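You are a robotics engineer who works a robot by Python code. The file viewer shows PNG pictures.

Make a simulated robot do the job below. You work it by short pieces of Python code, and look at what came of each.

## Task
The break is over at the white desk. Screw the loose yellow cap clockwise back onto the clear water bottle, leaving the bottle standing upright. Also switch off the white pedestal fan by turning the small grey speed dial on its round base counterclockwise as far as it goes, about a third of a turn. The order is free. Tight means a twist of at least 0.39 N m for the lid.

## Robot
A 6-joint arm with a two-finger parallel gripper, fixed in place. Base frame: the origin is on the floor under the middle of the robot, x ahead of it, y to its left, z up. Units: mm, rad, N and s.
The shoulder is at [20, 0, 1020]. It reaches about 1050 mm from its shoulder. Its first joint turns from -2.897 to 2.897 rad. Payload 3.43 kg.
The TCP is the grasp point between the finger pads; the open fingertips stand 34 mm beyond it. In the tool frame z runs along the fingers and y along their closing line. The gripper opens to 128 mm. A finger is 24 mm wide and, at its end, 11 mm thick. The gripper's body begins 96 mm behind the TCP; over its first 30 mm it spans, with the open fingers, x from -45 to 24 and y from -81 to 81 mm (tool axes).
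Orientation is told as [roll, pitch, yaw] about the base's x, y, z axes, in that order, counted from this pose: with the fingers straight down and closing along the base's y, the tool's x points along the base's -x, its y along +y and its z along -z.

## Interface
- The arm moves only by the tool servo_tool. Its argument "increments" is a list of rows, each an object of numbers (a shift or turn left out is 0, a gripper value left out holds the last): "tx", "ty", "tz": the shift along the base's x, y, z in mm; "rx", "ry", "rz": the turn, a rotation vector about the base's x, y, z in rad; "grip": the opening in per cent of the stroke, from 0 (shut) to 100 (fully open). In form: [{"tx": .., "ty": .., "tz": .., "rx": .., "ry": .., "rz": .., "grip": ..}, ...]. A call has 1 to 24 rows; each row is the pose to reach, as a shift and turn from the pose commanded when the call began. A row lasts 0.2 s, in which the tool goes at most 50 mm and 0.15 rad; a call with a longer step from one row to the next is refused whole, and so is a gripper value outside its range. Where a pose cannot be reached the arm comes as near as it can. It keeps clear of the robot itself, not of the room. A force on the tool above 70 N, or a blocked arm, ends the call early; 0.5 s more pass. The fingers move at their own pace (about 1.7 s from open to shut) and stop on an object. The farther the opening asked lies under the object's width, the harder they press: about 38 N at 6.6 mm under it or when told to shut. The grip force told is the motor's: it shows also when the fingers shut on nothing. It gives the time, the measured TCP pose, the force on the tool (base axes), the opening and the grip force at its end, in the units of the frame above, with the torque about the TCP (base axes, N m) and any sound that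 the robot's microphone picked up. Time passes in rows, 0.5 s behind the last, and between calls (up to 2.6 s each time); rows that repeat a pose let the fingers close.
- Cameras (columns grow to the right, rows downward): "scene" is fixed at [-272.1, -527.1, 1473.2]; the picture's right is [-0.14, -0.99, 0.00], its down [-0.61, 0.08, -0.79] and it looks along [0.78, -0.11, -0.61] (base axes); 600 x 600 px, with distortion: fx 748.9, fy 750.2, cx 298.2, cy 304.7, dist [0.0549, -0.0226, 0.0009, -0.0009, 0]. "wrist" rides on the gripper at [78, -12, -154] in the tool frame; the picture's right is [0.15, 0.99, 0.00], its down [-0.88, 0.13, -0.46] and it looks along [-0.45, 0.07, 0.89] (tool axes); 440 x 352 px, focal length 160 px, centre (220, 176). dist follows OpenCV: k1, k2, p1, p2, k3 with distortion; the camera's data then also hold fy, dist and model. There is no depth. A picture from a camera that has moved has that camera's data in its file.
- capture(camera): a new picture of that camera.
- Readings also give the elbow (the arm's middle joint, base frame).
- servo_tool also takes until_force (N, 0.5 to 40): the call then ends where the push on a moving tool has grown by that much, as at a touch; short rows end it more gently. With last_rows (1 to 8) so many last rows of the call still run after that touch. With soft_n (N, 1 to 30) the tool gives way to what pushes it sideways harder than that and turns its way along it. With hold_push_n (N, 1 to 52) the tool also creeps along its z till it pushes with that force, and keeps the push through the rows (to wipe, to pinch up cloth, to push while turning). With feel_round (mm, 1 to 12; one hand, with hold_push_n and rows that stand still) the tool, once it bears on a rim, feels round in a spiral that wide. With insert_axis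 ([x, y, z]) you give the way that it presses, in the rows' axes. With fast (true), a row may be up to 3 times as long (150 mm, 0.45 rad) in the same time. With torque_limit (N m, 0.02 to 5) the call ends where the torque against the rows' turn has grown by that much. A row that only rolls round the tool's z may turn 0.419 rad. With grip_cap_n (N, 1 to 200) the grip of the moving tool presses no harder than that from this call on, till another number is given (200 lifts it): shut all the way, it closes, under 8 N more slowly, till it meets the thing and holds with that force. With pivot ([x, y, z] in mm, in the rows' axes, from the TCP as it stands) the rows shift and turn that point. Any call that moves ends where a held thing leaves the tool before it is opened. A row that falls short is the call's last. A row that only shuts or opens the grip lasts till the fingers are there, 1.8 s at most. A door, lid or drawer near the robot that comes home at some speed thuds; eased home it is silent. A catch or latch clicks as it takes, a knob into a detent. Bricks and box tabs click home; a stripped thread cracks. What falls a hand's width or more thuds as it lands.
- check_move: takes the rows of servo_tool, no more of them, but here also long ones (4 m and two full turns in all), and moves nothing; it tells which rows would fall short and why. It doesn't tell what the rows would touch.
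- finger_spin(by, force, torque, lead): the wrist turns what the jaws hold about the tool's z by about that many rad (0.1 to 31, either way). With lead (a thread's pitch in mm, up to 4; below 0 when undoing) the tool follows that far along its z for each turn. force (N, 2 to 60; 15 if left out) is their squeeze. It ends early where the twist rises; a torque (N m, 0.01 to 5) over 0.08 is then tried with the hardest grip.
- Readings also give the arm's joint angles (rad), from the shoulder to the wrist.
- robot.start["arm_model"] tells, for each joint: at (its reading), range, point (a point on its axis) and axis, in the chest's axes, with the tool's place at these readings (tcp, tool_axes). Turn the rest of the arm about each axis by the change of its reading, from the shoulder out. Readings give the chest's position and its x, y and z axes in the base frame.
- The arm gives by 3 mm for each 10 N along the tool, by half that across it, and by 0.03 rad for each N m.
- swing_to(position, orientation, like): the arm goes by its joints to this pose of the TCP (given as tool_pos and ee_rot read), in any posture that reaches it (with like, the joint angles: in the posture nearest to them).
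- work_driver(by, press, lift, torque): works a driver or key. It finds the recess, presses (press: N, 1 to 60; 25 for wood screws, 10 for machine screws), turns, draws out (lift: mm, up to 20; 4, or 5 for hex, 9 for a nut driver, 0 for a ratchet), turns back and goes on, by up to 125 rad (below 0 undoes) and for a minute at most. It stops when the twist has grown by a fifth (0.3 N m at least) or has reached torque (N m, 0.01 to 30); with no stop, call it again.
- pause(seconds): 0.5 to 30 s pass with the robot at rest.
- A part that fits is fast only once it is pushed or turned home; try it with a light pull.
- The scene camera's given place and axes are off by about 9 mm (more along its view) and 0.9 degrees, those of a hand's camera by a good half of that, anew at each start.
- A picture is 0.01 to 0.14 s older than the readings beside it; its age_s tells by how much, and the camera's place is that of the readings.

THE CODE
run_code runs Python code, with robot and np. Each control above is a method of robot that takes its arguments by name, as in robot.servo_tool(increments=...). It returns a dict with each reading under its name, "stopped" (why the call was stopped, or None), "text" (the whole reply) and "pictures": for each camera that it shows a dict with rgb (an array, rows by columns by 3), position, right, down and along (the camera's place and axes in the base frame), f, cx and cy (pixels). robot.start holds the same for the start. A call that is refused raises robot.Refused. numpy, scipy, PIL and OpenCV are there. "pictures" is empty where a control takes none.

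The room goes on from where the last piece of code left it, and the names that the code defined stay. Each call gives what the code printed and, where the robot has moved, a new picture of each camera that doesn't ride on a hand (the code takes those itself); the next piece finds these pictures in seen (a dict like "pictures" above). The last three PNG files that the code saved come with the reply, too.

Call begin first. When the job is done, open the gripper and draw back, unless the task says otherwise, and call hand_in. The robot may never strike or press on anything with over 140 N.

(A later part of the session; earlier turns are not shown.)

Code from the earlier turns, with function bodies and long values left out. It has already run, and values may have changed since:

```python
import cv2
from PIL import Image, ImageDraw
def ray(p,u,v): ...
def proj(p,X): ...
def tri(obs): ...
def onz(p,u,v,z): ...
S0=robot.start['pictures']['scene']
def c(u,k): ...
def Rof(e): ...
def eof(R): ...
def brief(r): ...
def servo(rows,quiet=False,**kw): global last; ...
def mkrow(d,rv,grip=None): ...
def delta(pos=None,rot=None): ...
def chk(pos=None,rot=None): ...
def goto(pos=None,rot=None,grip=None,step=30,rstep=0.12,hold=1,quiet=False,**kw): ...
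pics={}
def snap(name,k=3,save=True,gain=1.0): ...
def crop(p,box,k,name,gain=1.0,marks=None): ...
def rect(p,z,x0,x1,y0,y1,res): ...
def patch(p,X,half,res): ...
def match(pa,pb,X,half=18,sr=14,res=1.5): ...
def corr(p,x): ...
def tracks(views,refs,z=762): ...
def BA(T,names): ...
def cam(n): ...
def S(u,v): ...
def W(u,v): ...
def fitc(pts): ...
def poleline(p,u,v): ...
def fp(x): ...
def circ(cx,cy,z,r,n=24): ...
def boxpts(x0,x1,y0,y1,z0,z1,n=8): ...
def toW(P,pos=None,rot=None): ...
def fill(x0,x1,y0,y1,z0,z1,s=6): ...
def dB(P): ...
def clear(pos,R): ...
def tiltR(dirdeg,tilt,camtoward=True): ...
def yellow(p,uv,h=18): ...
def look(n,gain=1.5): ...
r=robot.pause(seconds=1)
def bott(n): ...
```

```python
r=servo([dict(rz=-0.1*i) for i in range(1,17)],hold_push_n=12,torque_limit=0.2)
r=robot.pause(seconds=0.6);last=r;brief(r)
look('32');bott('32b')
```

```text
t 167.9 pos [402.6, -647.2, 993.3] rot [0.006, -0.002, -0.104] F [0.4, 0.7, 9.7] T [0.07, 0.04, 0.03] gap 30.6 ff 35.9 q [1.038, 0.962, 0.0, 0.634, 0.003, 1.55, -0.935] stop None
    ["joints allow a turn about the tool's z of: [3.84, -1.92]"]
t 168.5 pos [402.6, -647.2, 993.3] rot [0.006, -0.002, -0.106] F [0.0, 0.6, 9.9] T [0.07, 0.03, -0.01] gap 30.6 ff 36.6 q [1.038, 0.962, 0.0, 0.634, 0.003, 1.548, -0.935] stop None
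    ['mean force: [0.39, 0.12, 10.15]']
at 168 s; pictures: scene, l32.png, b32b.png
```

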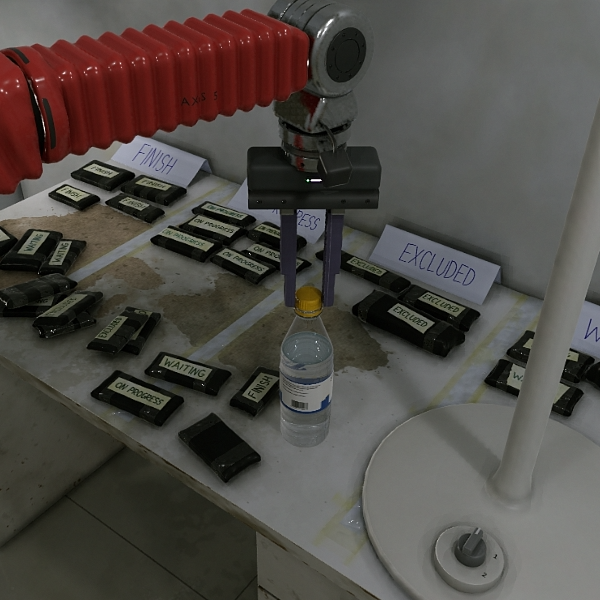

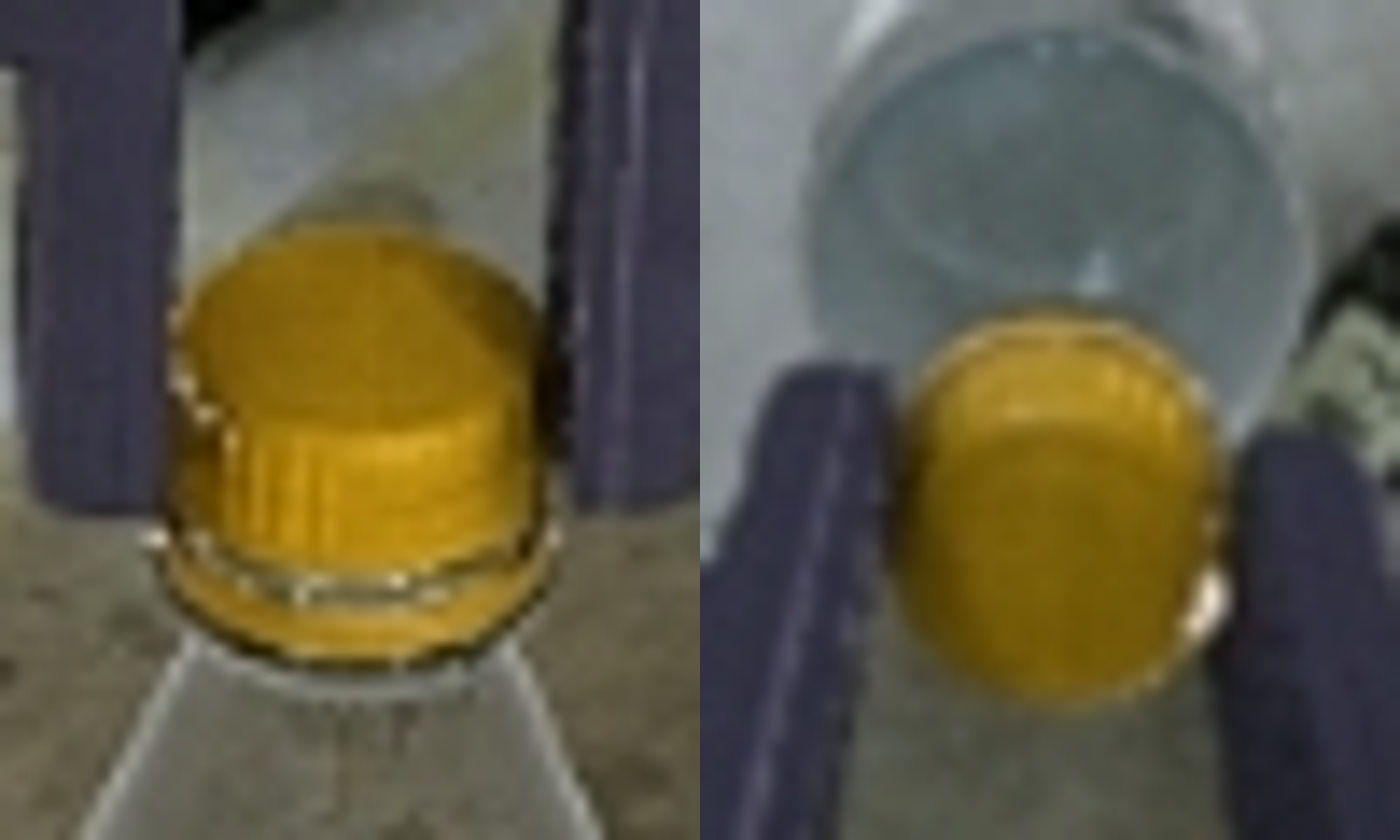

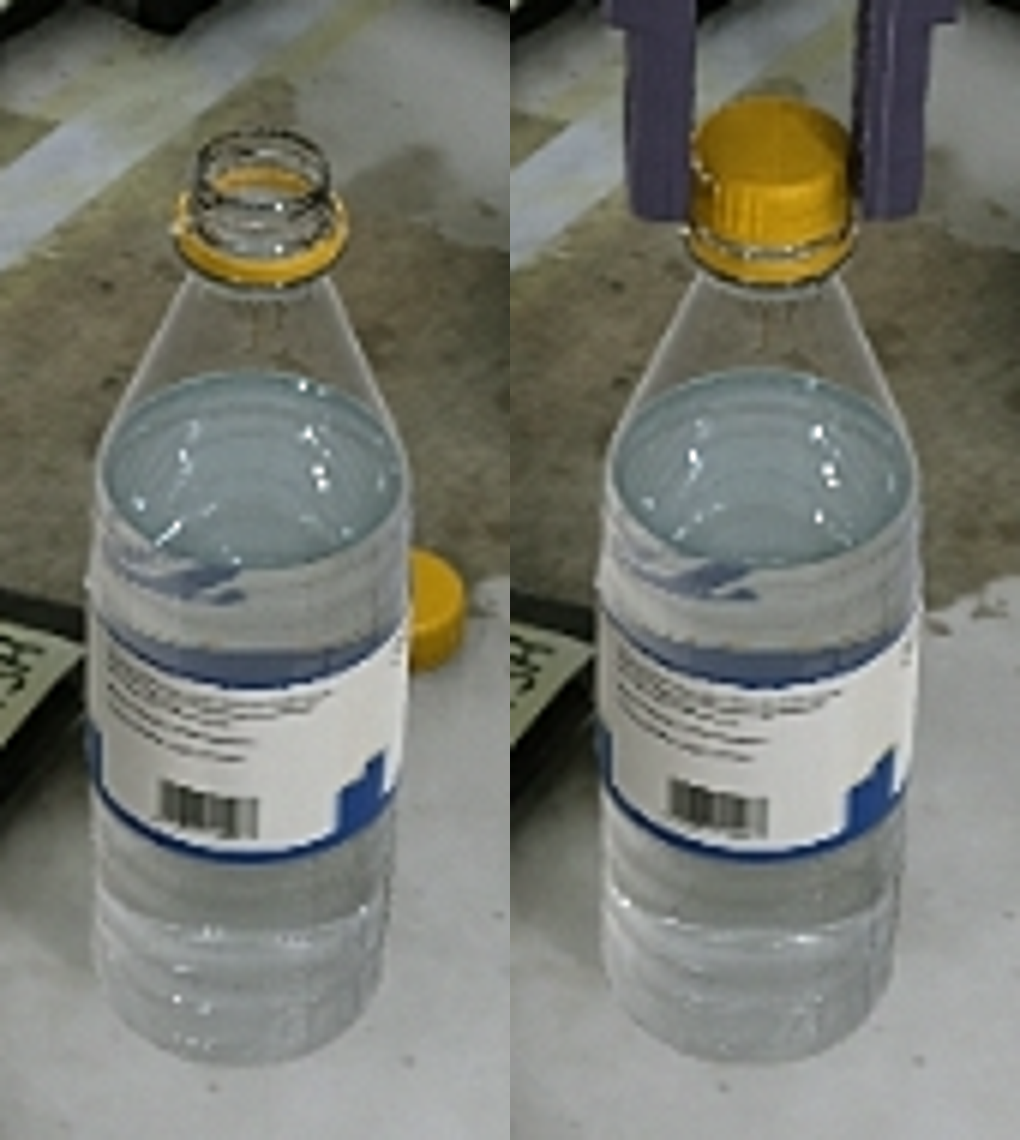

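```python
r=servo([dict(rz=0)]*3+[dict(rz=-0.09*i) for i in range(1,19)],hold_push_n=20,torque_limit=0.12)
r=robot.pause(seconds=0.6);last=r;brief(r)
if True:
    bott('33b')
```

```text
t 173.1 pos [401.6, -646.4, 993.0] rot [-0.001, -0.003, -1.719] F [-0.5, 2.7, 20.6] T [0.26, 0.43, 0.01] gap 30.6 ff 35.9 q [1.035, 0.955, 0.0, 0.651, -0.003, 1.534, 0.684] stop None
    ["joints allow a turn about the tool's z of: [2.269, -3.665]"]
t 173.7 pos [401.7, -646.4, 993.0] rot [0.001, -0.003, -1.72] F [0.6, 2.7, 20.1] T [0.3, 0.34, 0.07] gap 30.6 ff 35.9 q [1.037, 0.955, 0.0, 0.651, -0.002, 1.534, 0.684] stop None
    ['mean force: [0.23, 2.39, 20.19]']
at 174 s; pictures: scene, b33b.png
```

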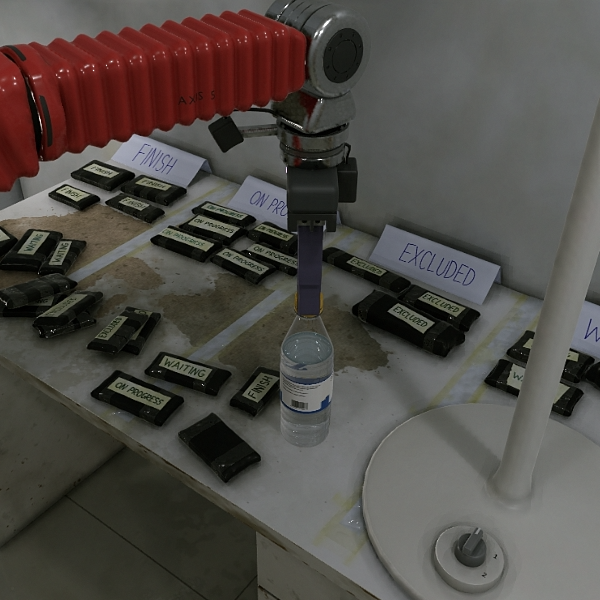

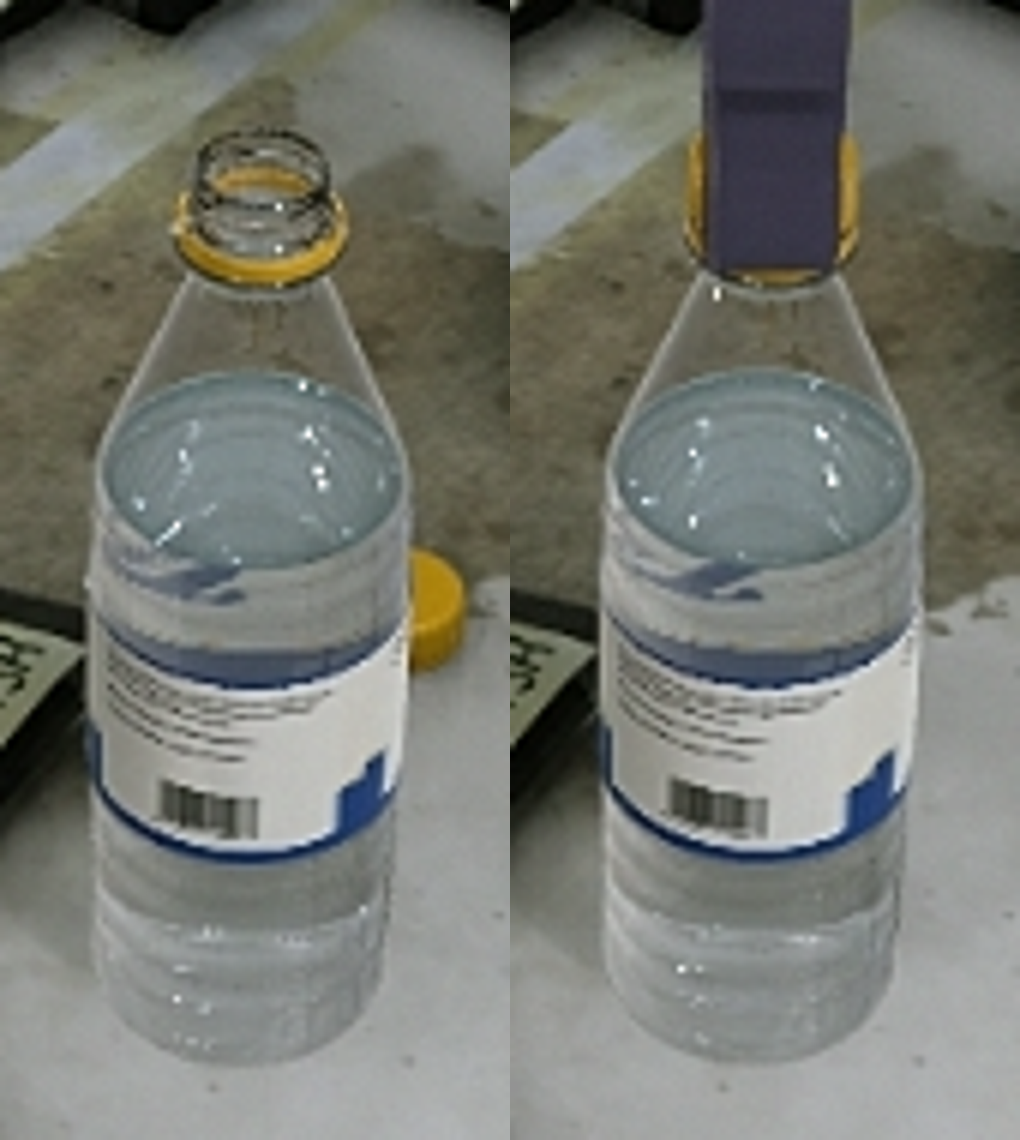

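```python
def unload():
    for i in range(4):
        fz=last['contact_force'][2]
        if abs(fz)<2: break
        servo([dict(tz=fz*0.3*k/3) for k in (1,2,3,3,3)])
unload()
servo([dict(grip=35)]*2)
servo([dict(rz=0.2*i) for i in range(1,12)]+[dict(rz=2.2)]*2)
look('34')
```

```text
t 174.7 pos [401.6, -647.5, 991.9] rot [-0.003, -0.003, -1.72] F [-0.5, 0.6, 9.6] T [0.17, 0.39, 0.04] gap 30.6 ff 36.1 q [1.037, 0.956, 0.0, 0.648, -0.003, 1.538, 0.686] stop None
    ['mean force: [-0.43, 1.33, 9.16]', "joints allow a turn about the tool's z of: [2.269, -3.665]"]
t 175.8 pos [401.8, -647.6, 991.9] rot [-0.002, -0.003, -1.724] F [-0.9, 1.4, 2.2] T [0.07, 0.35, 0.03] gap 30.6 ff 36.1 q [1.037, 0.955, 0.0, 0.648, -0.003, 1.538, 0.686] stop None
    ['mean force: [-0.66, 0.88, 2.27]', "joints allow a turn about the tool's z of: [2.269, -3.665]"]
t 176.9 pos [402.3, -647.3, 992.0] rot [-0.004, -0.001, -1.724] F [-1.3, 1.3, 2.0] T [0.11, 0.35, 0.01] gap 30.6 ff 36.2 q [1.035, 0.96, 0.0, 0.639, -0.003, 1.543, 0.688] stop None
    ['mean force: [-0.85, 0.77, 2.13]', "joints allow a turn about the tool's z of: [2.269, -3.665]"]
t 178.4 pos [402.2, -647.1, 992.0] rot [-0.002, -0.003, -1.724] F [-1.7, 1.4, -0.6] T [0.08, 0.31, -0.01] gap 30.6 ff 36.0 q [1.037, 0.956, 0.0, 0.646, -0.003, 1.538, 0.686] stop None
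    ['mean force: [-1.11, 0.56, -0.09]', "joints allow a turn about the tool's z of: [2.269, -3.665]"]
t 180.2 pos [402.9, -648.2, 992.2] rot [0.006, -0.004, -1.723] F [-0.7, 0.3, 0.0] T [-0.01, 0.02, -0.01] gap 44.6 ff 0.1 q [1.038, 0.951, 0.0, 0.656, 0.003, 1.529, 0.684] stop None
    ['mean force: [-0.18, 0.02, -0.5]', "joints allow a turn about the tool's z of: [2.269, -3.665]"]
t 182.9 pos [403.4, -647.3, 992.3] rot [0.013, -0.001, 0.478] F [0.3, 0.5, -1.0] T [0.01, 0.01, 0.05] gap 44.6 ff 0.0 q [1.038, 0.983, 0.0, 0.595, 0.002, 1.574, -1.513] stop None
    ['mean force: [0.04, 0.28, -0.23]', "joints allow a turn about the tool's z of: [4.363, -1.396]"]
at 183 s; pictures: scene, l34.png
```

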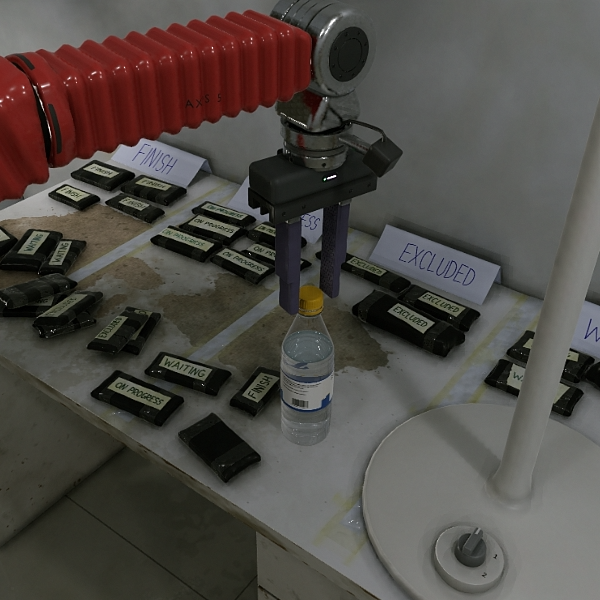

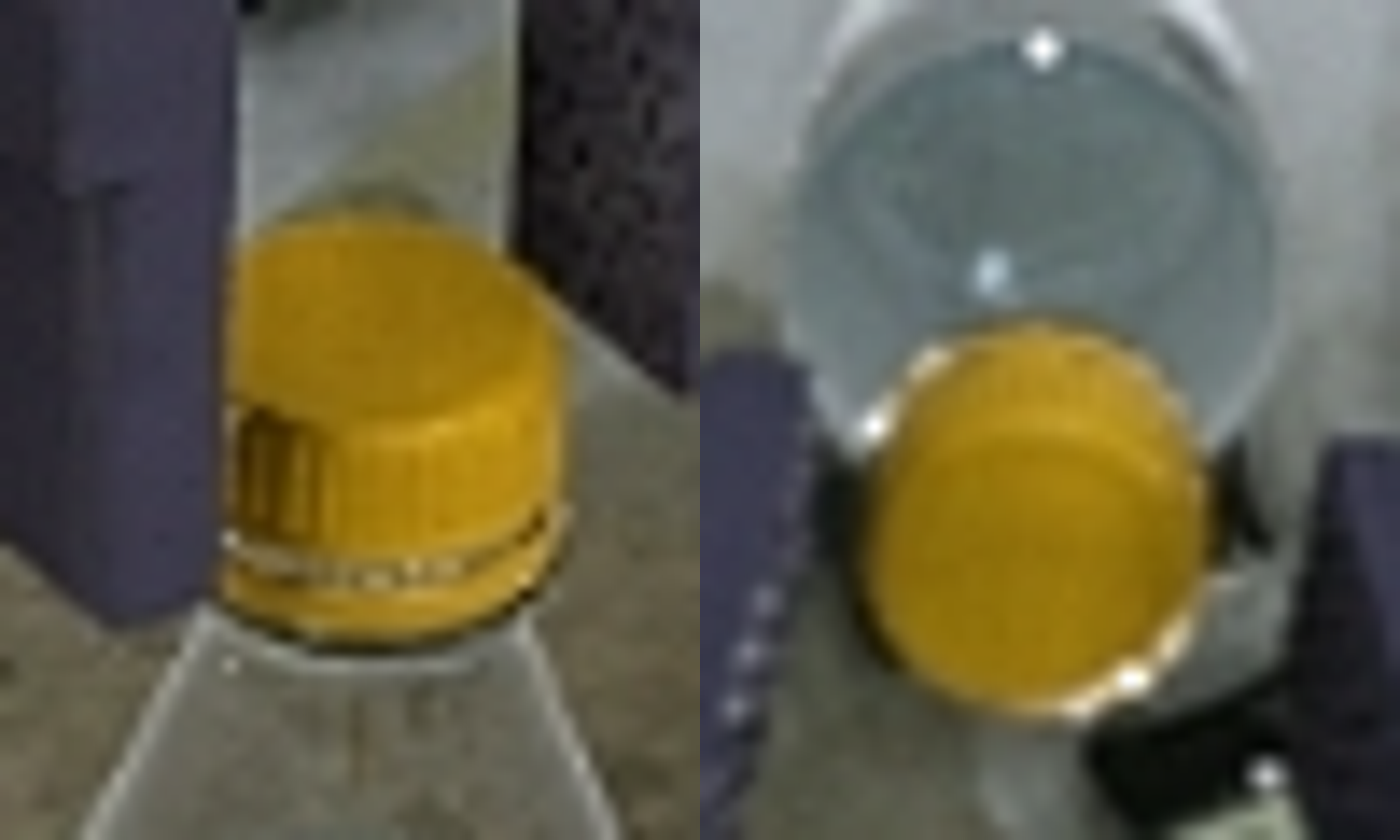

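```python
servo([dict(tx=1.4,ty=-1.4,rx=-0.009,ry=0.002)]*4)
look('35')
def capoff(n):
    p=pics['w'+n];im=p['rgb'][145:195,195:245].astype(float)
    y=((im[...,0]+im[...,1])/2-im[...,2])/(im.sum(2)/3+20)
    y=cv2.resize(y,None,fx=8,fy=8,interpolation=cv2.INTER_CUBIC)
    m=(y>0.45*np.percentile(y,90)).astype(np.uint8)
    ct=max(cv2.findContours(m,cv2.RETR_EXTERNAL,cv2.CHAIN_APPROX_NONE)[0],key=cv2.contourArea)
    h=cv2.convexHull(ct)[:,0];uv=(h+.5)/8-.5+[195,145]
    return dict(l=uv[:,0].min(),r=uv[:,0].max(),mid=(uv[:,0].min()+uv[:,0].max())/2,t=uv[:,1].min(),b=uv[:,1].max())
for n in ('23','25','31','32','34','35'): print(n,{k:round(float(v),2) for k,v in capoff(n).items()})
```

```text
t 183.8 pos [404.3, -648.6, 990.8] rot [0.001, 0.009, 0.474] F [-1.1, -0.2, -0.2] T [-0.02, -0.03, 0.0] gap 44.6 ff 0.0 q [1.035, 0.974, 0.0, 0.614, -0.005, 1.555, -1.51] stop None
    ['mean force: [-0.01, -0.21, 0.14]', "joints allow a turn about the tool's z of: [4.363, -1.396]"]
23 {'l': 206.56, 'r': 230.94, 'mid': 218.75, 't': 155.19, 'b': 181.94}
25 {'l': 207.06, 'r': 231.56, 'mid': 219.31, 't': 153.94, 'b': 180.44}
31 {'l': 207.19, 'r': 231.06, 'mid': 219.12, 't': 152.31, 'b': 181.31}
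32 {'l': 207.56, 'r': 231.06, 'mid': 219.31, 't': 152.19, 'b': 179.94}
34 {'l': 204.81, 'r': 230.94, 'mid': 217.88, 't': 153.06, 'b': 180.06}
35 {'l': 205.56, 'r': 232.31, 'mid': 218.94, 't': 153.81, 'b': 180.94}
at 184 s; pictures: scene, l35.png
```

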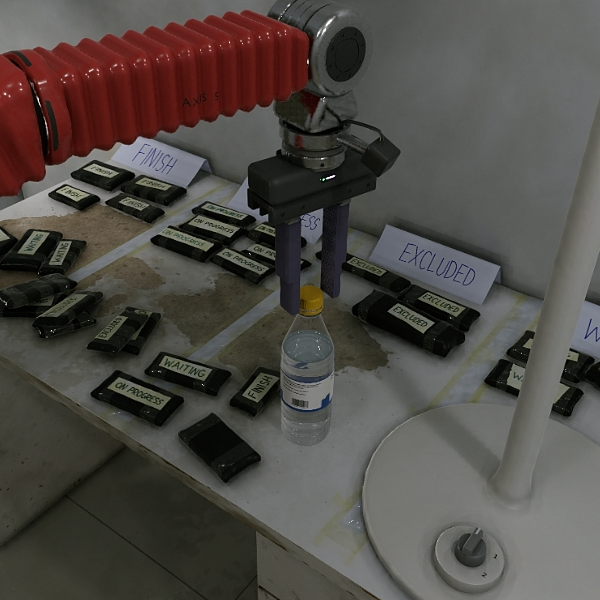

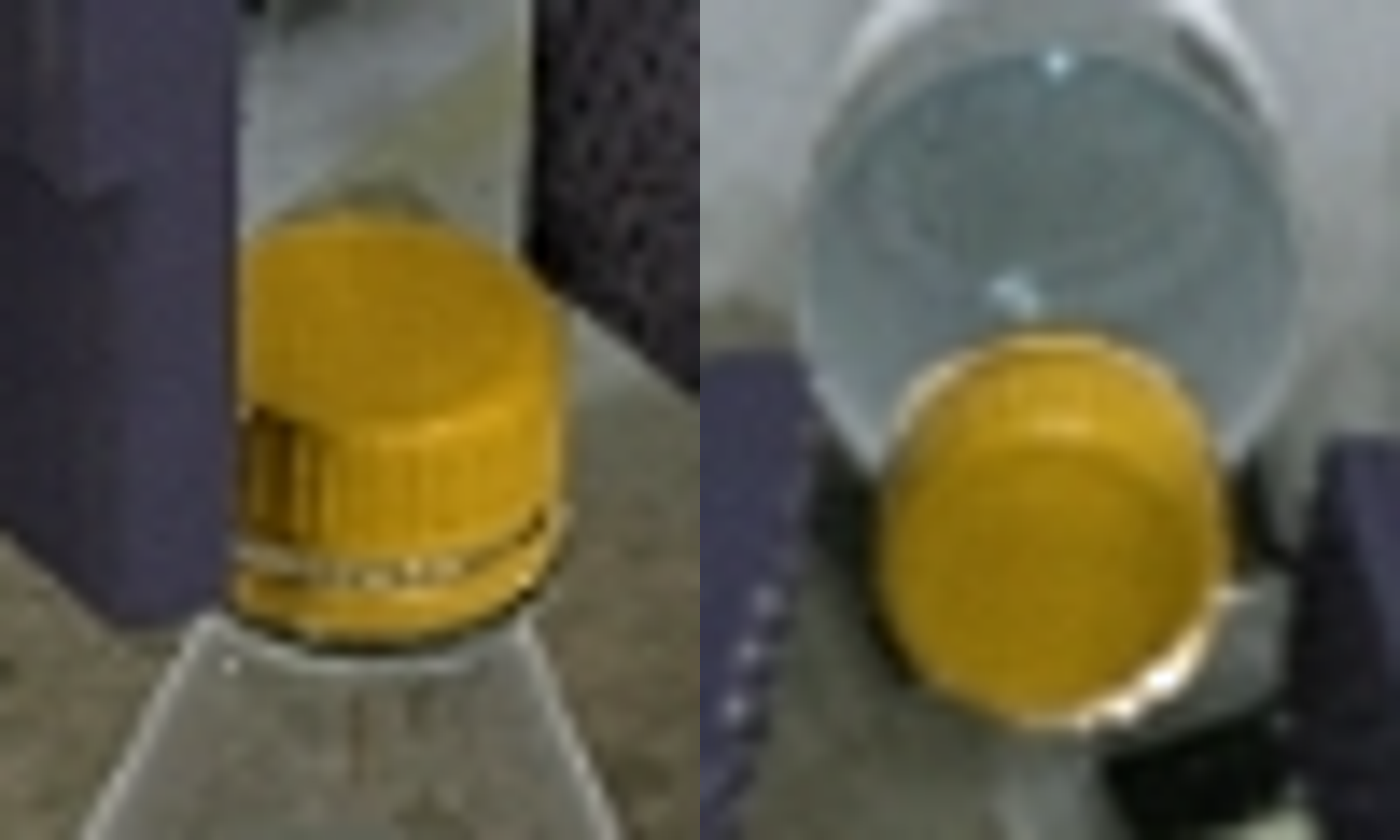

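```python
servo([dict(ry=-0.003,tz=0.5)]*2)
servo([dict(grip=0)]*4)
servo([dict(tz=0)]*10,hold_push_n=25)
def meanT(n=4):
    global last
    F=[];Tq=[]
    for i in range(n):
        r=robot.pause(seconds=0.5);last=r;F.append(r['contact_force']);Tq.append(r['ft_torque'])
    F=np.mean(F,0);Tq=np.mean(Tq,0);N=F[2]+4.5
    print('F',F,'T',Tq,'CoP mm',np.array([(-0.241*F[0]-Tq[1])/N,(Tq[0]-0.241*F[1])/N])*1000,'pos',r['tool_pos'],r['ee_rot'])
    return F,Tq
meanT();
```

```text
t 184.3 pos [406.9, -649.9, 992.3] rot [-0.001, 0.004, 0.477] F [-0.5, -0.5, -0.4] T [0.01, 0.0, -0.01] gap 44.6 ff 0.0 q [1.033, 0.979, 0.0, 0.604, -0.005, 1.56, -1.508] stop None
    ["joints allow a turn about the tool's z of: [4.363, -1.396]"]
t 185.9 pos [406.5, -649.8, 992.6] rot [0.001, 0.004, 0.477] F [-1.3, 0.7, 1.6] T [0.0, -0.04, 0.03] gap 30.6 ff 37.9 q [1.033, 0.979, 0.0, 0.602, -0.005, 1.562, -1.508] stop None
    ['mean force: [-0.18, 0.56, 0.89]', "joints allow a turn about the tool's z of: [4.363, -1.396]"]
t 188.1 pos [405.1, -648.7, 991.9] rot [-0.009, 0.004, 0.473] F [-1.0, 2.0, 26.0] T [0.08, 0.01, 0.04] gap 30.6 ff 37.9 q [1.035, 0.965, 0.0, 0.63, -0.005, 1.539, -1.508] stop None
    ['mean force: [-0.58, 1.21, 21.51]', "joints allow a turn about the tool's z of: [4.363, -1.396]"]
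F [-1.05   1.425 25.1  ] T [ 0.048 -0.015  0.015] CoP mm [ 9.056 -9.997] pos [405.3, -648.7, 991.9] [-0.007, 0.006, 0.473]
at 190 s; pictures: scene
```

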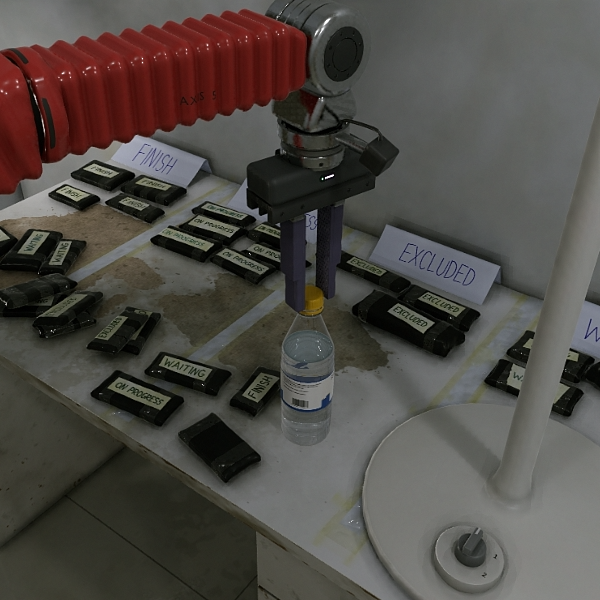

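```python
r=servo([dict(tx=-0.3,ty=0.4)]*2+[dict(tx=-0.3,ty=0.4,rz=-0.06*i) for i in range(1,21)],hold_push_n=30,torque_limit=0.15)
meanT(2);look('36');bott('36b')
```

```text
t 195.0 pos [405.5, -648.1, 991.4] rot [-0.005, -0.002, -0.612] F [0.1, 1.0, 3.3] T [0.04, -0.01, 0.0] gap 30.6 ff 37.7 q [1.033, 0.967, 0.0, 0.628, -0.003, 1.543, -0.421] stop stopped in row 22: the torque grew by the amount asked; the commanded pose is now the measured one
    ["joints allow a turn about the tool's z of: [3.316, -2.443]", 'stopped in row 22: the torque grew by the amount asked; the commanded pose is now the measured one']
F [-0.05  0.4   3.05] T [ 0.035 -0.005  0.005] CoP mm [ 2.258 -8.132] pos [405.5, -648.2, 991.4] [-0.005, -0.002, -0.612]
at 196 s; pictures: scene, l36.png, b36b.png
```

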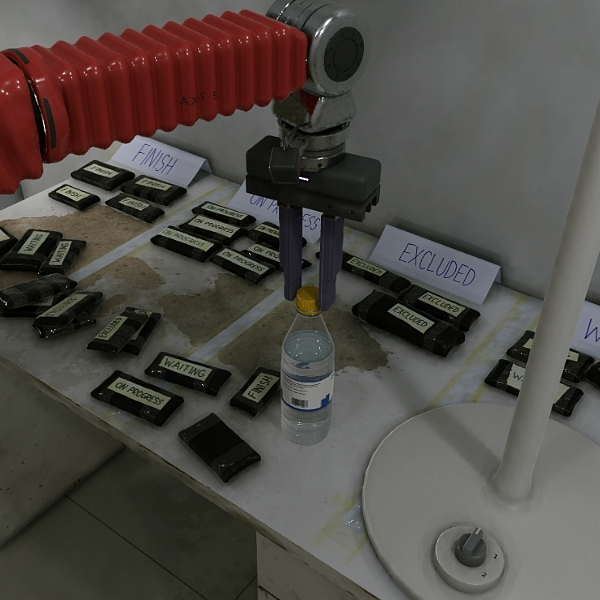

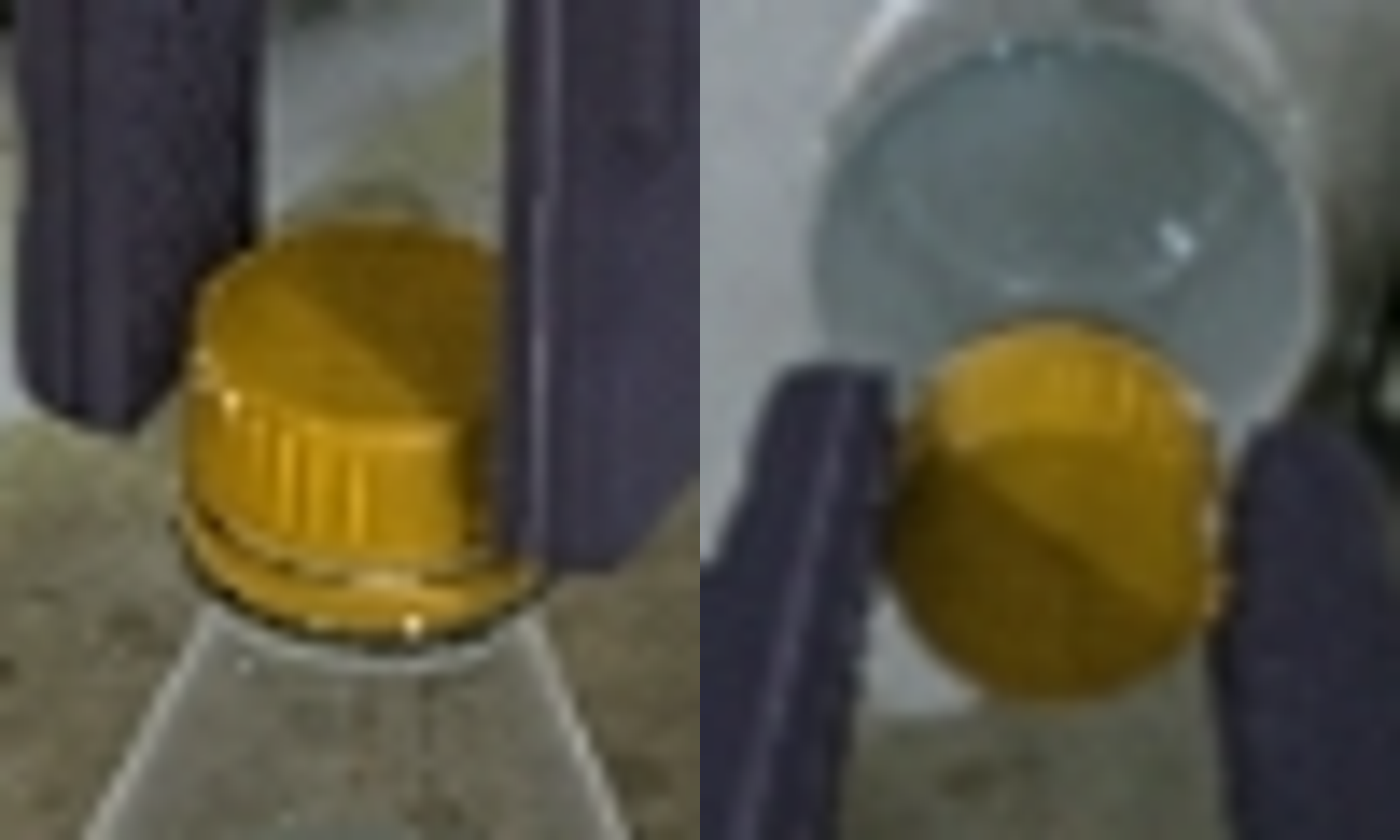

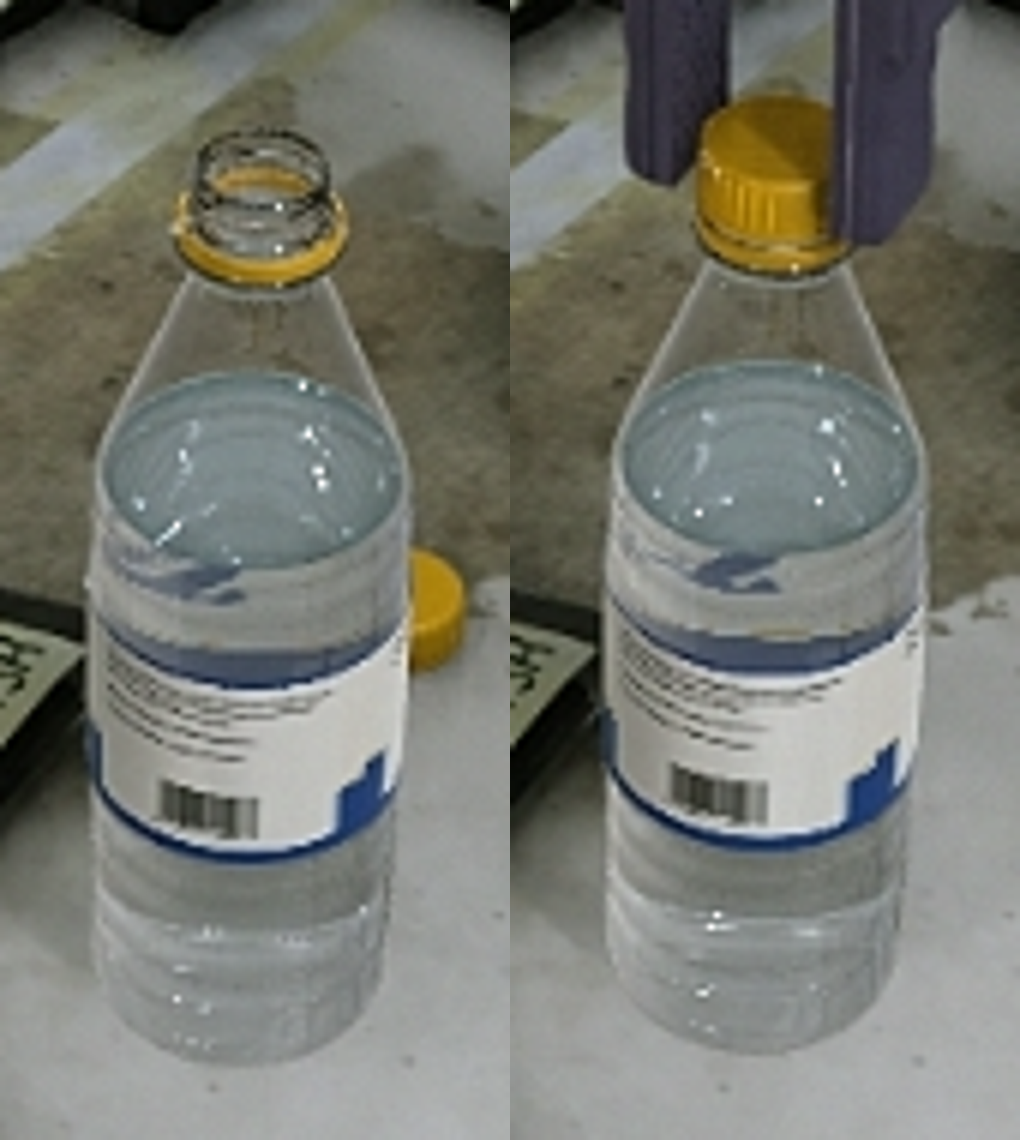

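```python
servo([dict(tz=0)]*14,hold_push_n=45)
meanT(2)
def labelshift():
    p=robot.capture(camera='scene')['pictures']['scene']
    a=cv2.resize(S0['rgb'][398:412,289:311].astype(np.float32).mean(2),None,fx=8,fy=8,interpolation=cv2.INTER_CUBIC)
    b=cv2.resize(p['rgb'][388:418,277:320].astype(np.float32).mean(2),None,fx=8,fy=8,interpolation=cv2.INTER_CUBIC)
    m=cv2.matchTemplate(b,a,cv2.TM_CCOEFF_NORMED);i,j=np.unravel_index(m.argmax(),m.shape)
    print('barcode shift px',j/8-12,i/8-10,round(float(m.max()),2))
labelshift()
for k in range(3):
    r=servo([dict(rz=-0.015*i) for i in (1,2,3,4,4,4)],hold_push_n=45,torque_limit=0.35)
    F,Tq=meanT(2);labelshift()
    if r['stopped'] or Tq[2]>0.45: break
look('37')
```

```text
t 199.0 pos [405.6, -648.1, 991.3] rot [-0.01, -0.014, -0.607] F [-1.9, 4.1, 44.3] T [0.19, 0.07, 0.1] gap 30.6 ff 38.1 q [1.033, 0.953, 0.0, 0.654, -0.003, 1.518, -0.424] stop None
    ['mean force: [-0.84, 4.13, 38.31]', "joints allow a turn about the tool's z of: [3.316, -2.443]"]
F [-0.95  4.4  44.6 ] T [0.1   0.08  0.105] CoP mm [  3.034 -19.56 ] pos [405.7, -648.2, 991.2] [-0.01, -0.014, -0.607]
barcode shift px 0.0 -2.75 0.96
t 201.8 pos [405.8, -648.0, 991.1] rot [-0.012, -0.016, -0.664] F [1.0, 3.6, 45.2] T [0.15, 0.03, 0.18] gap 30.6 ff 37.8 q [1.033, 0.951, 0.0, 0.66, -0.003, 1.513, -0.368] stop None
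    ['mean force: [0.45, 4.3, 44.81]', "joints allow a turn about the tool's z of: [3.316, -2.618]"]
F [ 0.85  4.45 44.6 ] T [0.145 0.005 0.15 ] CoP mm [ -4.274 -18.889] pos [405.9, -648.1, 991.1] [-0.012, -0.016, -0.664]
barcode shift px -0.625 -3.25 0.95
t 204.2 pos [405.7, -649.2, 991.0] rot [-0.006, -0.018, -0.724] F [1.2, 2.6, 46.1] T [0.09, 0.06, 0.22] gap 30.6 ff 38.2 q [1.033, 0.951, 0.0, 0.658, -0.002, 1.513, -0.311] stop None
    ['mean force: [1.14, 3.06, 44.09]', "joints allow a turn about the tool's z of: [3.316, -2.618]"]
F [ 1.2   1.75 45.65] T [0.125 0.03  0.22 ] CoP mm [-6.365 -5.917] pos [405.8, -649.2, 991.0] [-0.007, -0.02, -0.724]
barcode shift px -1.25 -4.0 0.91
t 206.8 pos [406.3, -649.8, 990.7] rot [-0.003, -0.018, -0.781] F [3.2, 2.6, 43.9] T [-0.04, -0.05, 0.17] gap 30.6 ff 37.2 q [1.035, 0.953, 0.0, 0.654, 0.002, 1.513, -0.253] stop None
    ['mean force: [2.29, 1.86, 45.26]', "joints allow a turn about the tool's z of: [3.142, -2.618]"]
F [ 2.35  3.2  43.75] T [ 0.065 -0.1    0.15 ] CoP mm [ -9.665 -14.636] pos [406.4, -649.7, 990.7] [-0.007, -0.02, -0.786]
barcode shift px -1.5 -4.5 0.87
at 208 s; pictures: scene, l37.png
```

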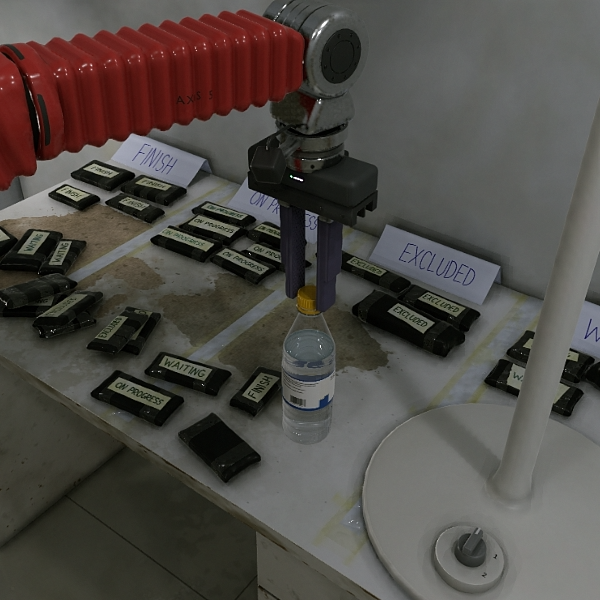

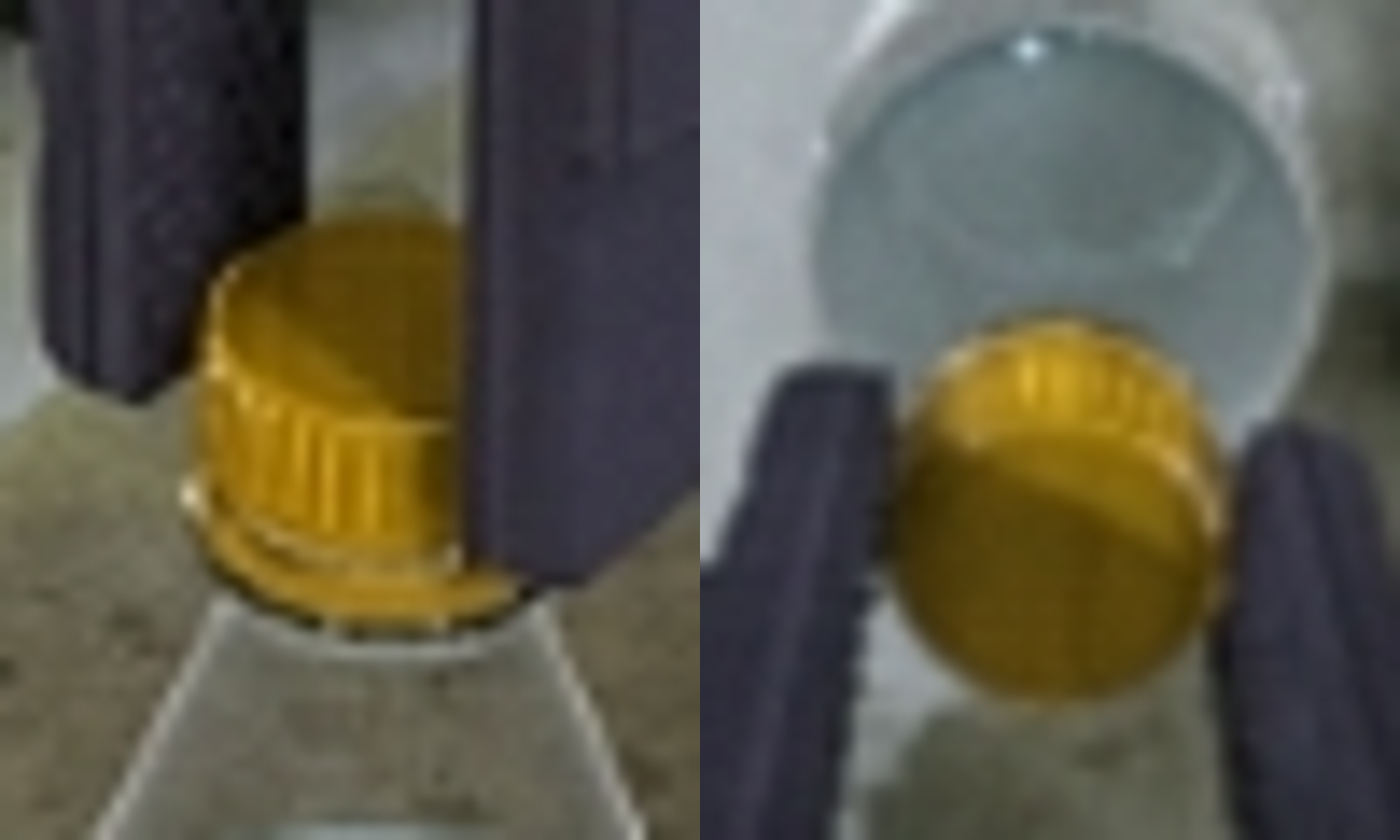

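```python
unload()
servo([dict(grip=36)]*3)
r=robot.pause(seconds=1.5);last=r
look('38');bott('38b');labelshift();print(capoff('38'))
```

```text
t 208.9 pos [406.6, -650.0, 990.8] rot [-0.004, -0.018, -0.788] F [2.5, 1.7, 21.7] T [-0.07, -0.3, 0.04] gap 30.6 ff 39.0 q [1.035, 0.956, 0.0, 0.649, -0.002, 1.52, -0.244] stop None
    ['mean force: [2.29, 1.35, 21.41]', "joints allow a turn about the tool's z of: [3.142, -2.618]"]
t 210.0 pos [405.7, -649.6, 991.4] rot [0.002, -0.014, -0.79] F [2.4, 0.4, 8.4] T [-0.01, -0.44, 0.02] gap 30.6 ff 37.7 q [1.037, 0.958, 0.0, 0.644, 0.005, 1.525, -0.246] stop None
    ['mean force: [2.96, 0.48, 9.27]', "joints allow a turn about the tool's z of: [3.142, -2.618]"]
t 211.1 pos [405.9, -649.9, 991.7] rot [0.001, -0.01, -0.79] F [1.9, 0.4, 5.8] T [0.03, -0.39, 0.0] gap 30.6 ff 38.4 q [1.037, 0.967, 0.0, 0.63, 0.005, 1.536, -0.246] stop None
    ['mean force: [2.43, 0.44, 5.47]', "joints allow a turn about the tool's z of: [3.142, -2.618]"]
t 212.2 pos [406.0, -649.2, 990.1] rot [0.001, -0.008, -0.791] F [2.0, 0.7, 1.8] T [0.04, -0.39, -0.02] gap 30.6 ff 37.7 q [1.037, 0.967, 0.0, 0.628, 0.005, 1.538, -0.244] stop None
    ['mean force: [1.83, -0.35, 2.24]', "joints allow a turn about the tool's z of: [3.142, -2.618]"]
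t 213.4 pos [404.9, -649.1, 990.2] rot [-0.003, -0.002, -0.792] F [0.5, -0.4, -0.1] T [0.0, 0.01, -0.02] gap 46.5 ff 0.0 q [1.035, 0.974, 0.0, 0.618, -0.003, 1.548, -0.243] stop None
    ['mean force: [0.56, 0.17, 0.69]', "joints allow a turn about the tool's z of: [3.142, -2.618]"]
barcode shift px -1.5 -4.0 0.86
{'l': np.float64(207.6875), 'r': np.float64(231.3125), 'mid': np.float64(219.5), 't': np.float64(153.3125), 'b': np.float64(180.1875)}
at 215 s; pictures: scene, l38.png, b38b.png
```

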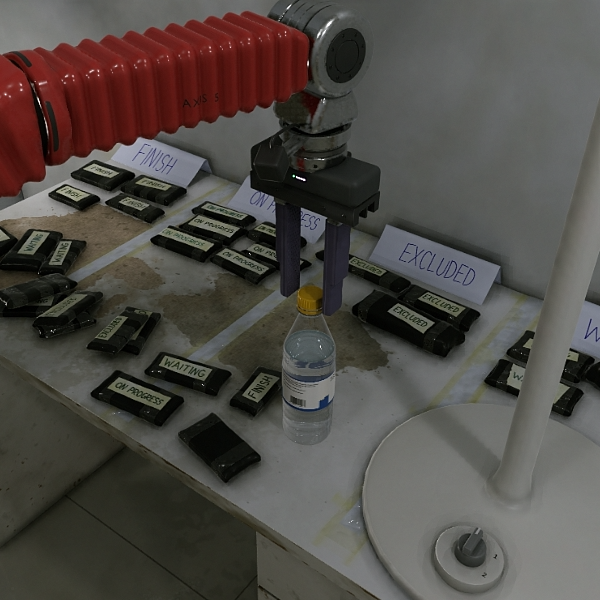

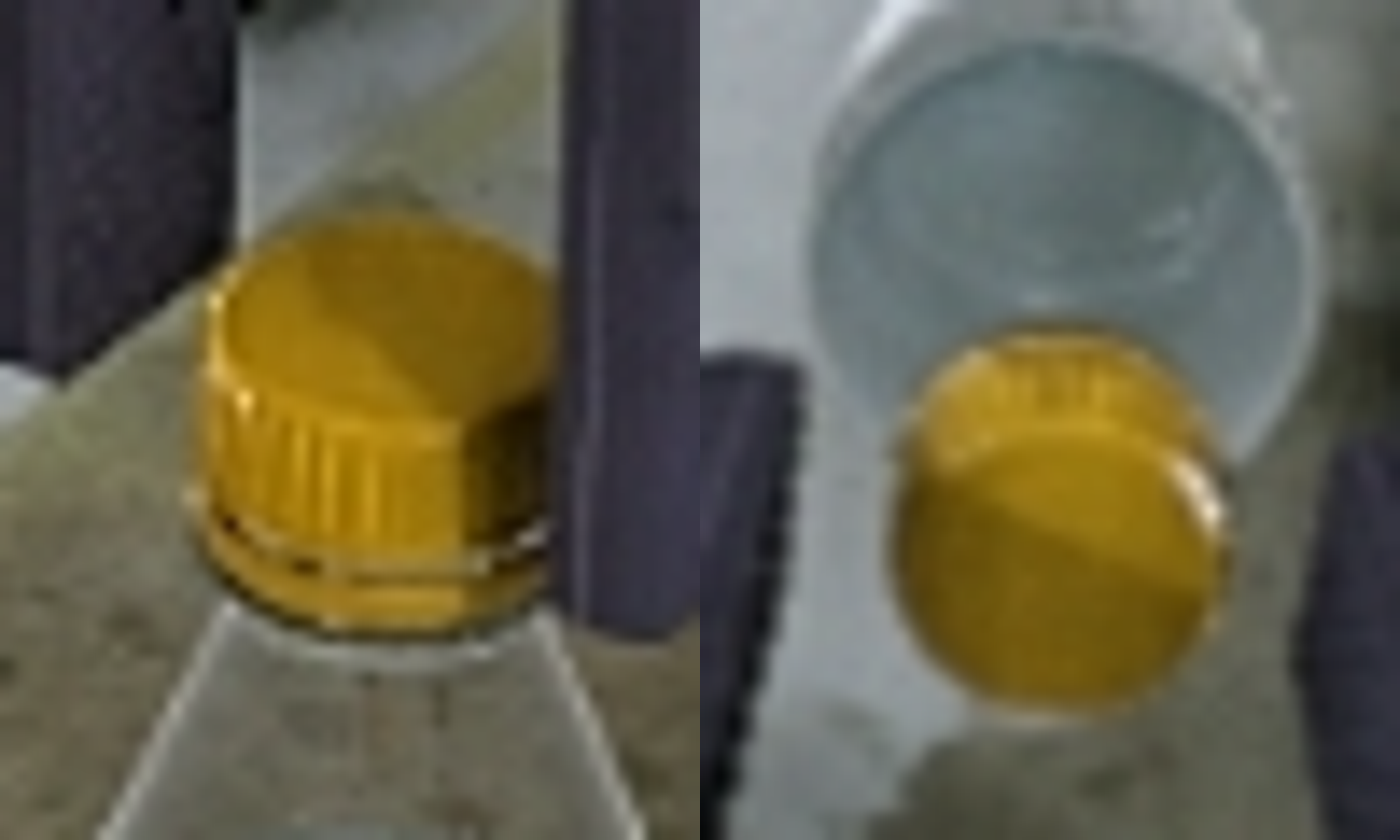

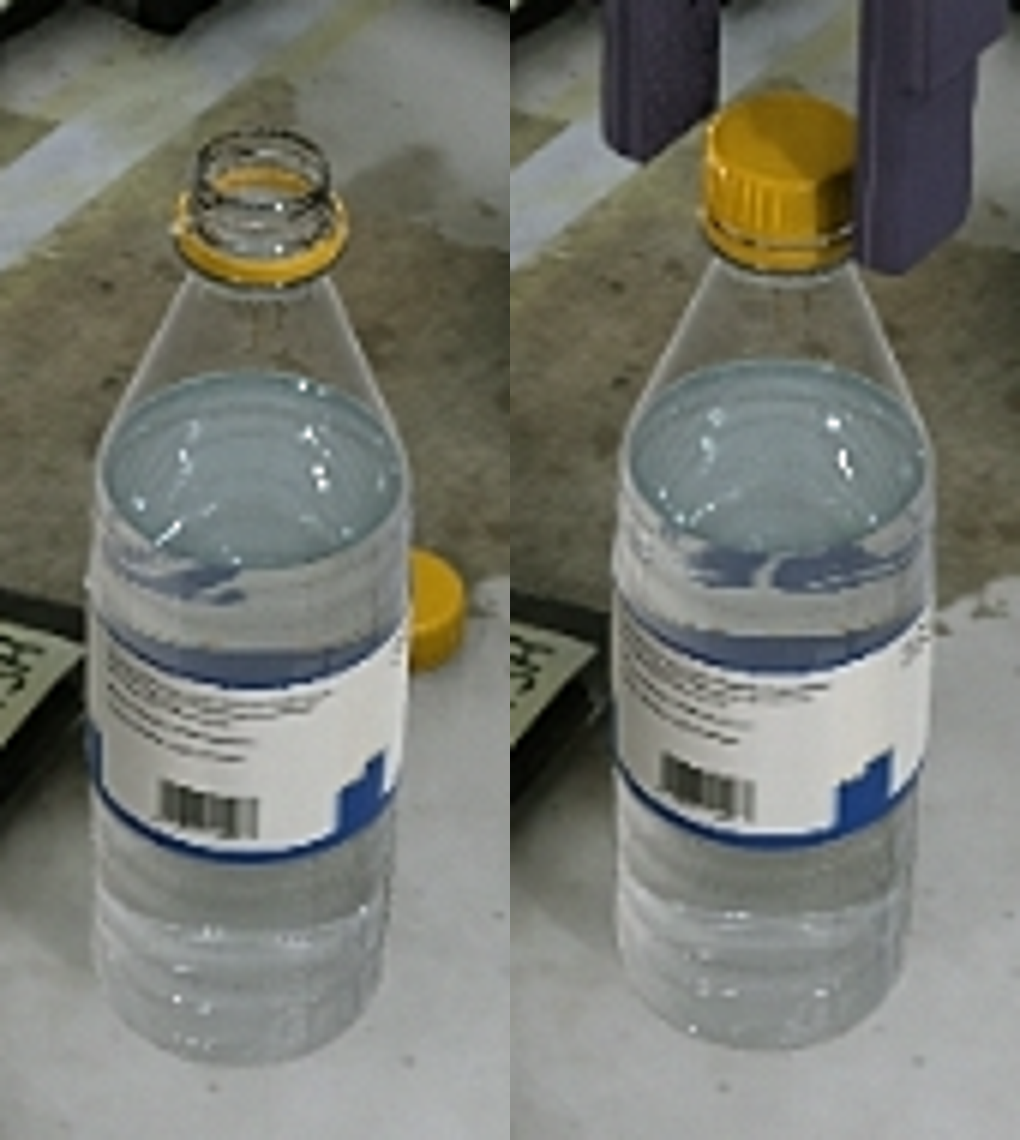

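```python
servo([dict(tz=0.6,rx=0.002,ry=0.002)]*2,quiet=True)
servo([dict(grip=0)]*4)
def cop(F,Tq):
    N=F[2]+4.5;return np.array([(-0.241*F[0]-Tq[1])/N,(Tq[0]-0.241*F[1])/N])*1000
def null(push,n=5,tol=3):
    for i in range(n):
        F,Tq=meanT(3);cp=cop(F,Tq)
        if np.linalg.norm(cp)<tol: break
        d=np.clip(-cp*(F[2]+4.5)/241/5.0,-0.8,0.8)
        servo([dict(tx=float(d[0]),ty=float(d[1]))]*3,hold_push_n=push,quiet=True)
servo([dict(tz=0)]*10,hold_push_n=25)
null(25,3)
servo([dict(tz=0)]*10,hold_push_n=50)
null(50,6)
labelshift()
```

```text
t 217.3 pos [404.9, -649.3, 990.9] rot [-0.003, 0.0, -0.792] F [-0.1, 1.2, -0.2] T [0.0, 0.05, 0.01] gap 30.5 ff 38.0 q [1.035, 0.976, 0.0, 0.611, -0.003, 1.553, -0.243] stop None
    ['mean force: [0.03, 0.11, -0.24]', "joints allow a turn about the tool's z of: [3.142, -2.618]"]
t 219.5 pos [404.5, -649.0, 990.8] rot [-0.005, -0.009, -0.791] F [1.2, 1.7, 24.0] T [0.11, 0.02, 0.06] gap 30.3 ff 38.0 q [1.035, 0.963, 0.0, 0.635, -0.003, 1.534, -0.244] stop None
    ['mean force: [0.42, 0.85, 20.9]', "joints allow a turn about the tool's z of: [3.142, -2.618]"]
F [ 0.867  1.367 23.9  ] T [0.12  0.047 0.087] CoP mm [-8.998 -7.372] pos [404.5, -649.0, 990.9] [-0.005, -0.009, -0.791]
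F [ 0.733  1.9   23.467] T [0.063 0.04  0.02 ] CoP mm [ -7.75  -14.108] pos [404.5, -649.1, 990.9] [-0.005, -0.011, -0.791]
F [-2.167  0.6   23.767] T [0.063 0.03  0.027] CoP mm [17.412 -2.875] pos [404.9, -648.9, 990.8] [-0.007, -0.013, -0.791]
t 228.9 pos [404.6, -649.0, 990.7] rot [-0.008, -0.023, -0.788] F [-1.6, 2.0, 51.4] T [0.09, 0.01, 0.15] gap 30.3 ff 37.5 q [1.035, 0.948, 0.0, 0.668, -0.002, 1.504, -0.246] stop None
    ['mean force: [0.05, 1.61, 46.44]', "joints allow a turn about the tool's z of: [3.142, -2.618]"]
F [-1.167  2.3   51.633] T [0.037 0.02  0.14 ] CoP mm [ 4.653 -9.221] pos [404.6, -648.9, 990.6] [-0.01, -0.02, -0.788]
F [-0.733  2.467 50.833] T [0.047 0.    0.173] CoP mm [ 3.194 -9.9  ] pos [404.7, -649.0, 990.5] [-0.006, -0.021, -0.786]
F [-0.533  1.167 49.167] T [ 0.053 -0.007  0.223] CoP mm [ 2.519 -4.245] pos [404.6, -648.9, 990.4] [-0.008, -0.024, -0.784]
F [-0.2    1.133 49.267] T [ 0.08  -0.073  0.243] CoP mm [ 2.26  -3.592] pos [404.5, -648.9, 990.4] [-0.006, -0.021, -0.788]
F [ 1.7   -1.033 50.   ] T [-0.007 -0.05   0.153] CoP mm [-6.6    4.447] pos [404.5, -648.3, 990.8] [-0.007, -0.024, -0.788]
F [-0.167 -0.733 49.9  ] T [0.01  0.007 0.167] CoP mm [0.616 3.433] pos [404.8, -648.3, 990.7] [-0.008, -0.021, -0.789]
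barcode shift px -1.5 -4.125 0.82
at 243 s; pictures: scene
```

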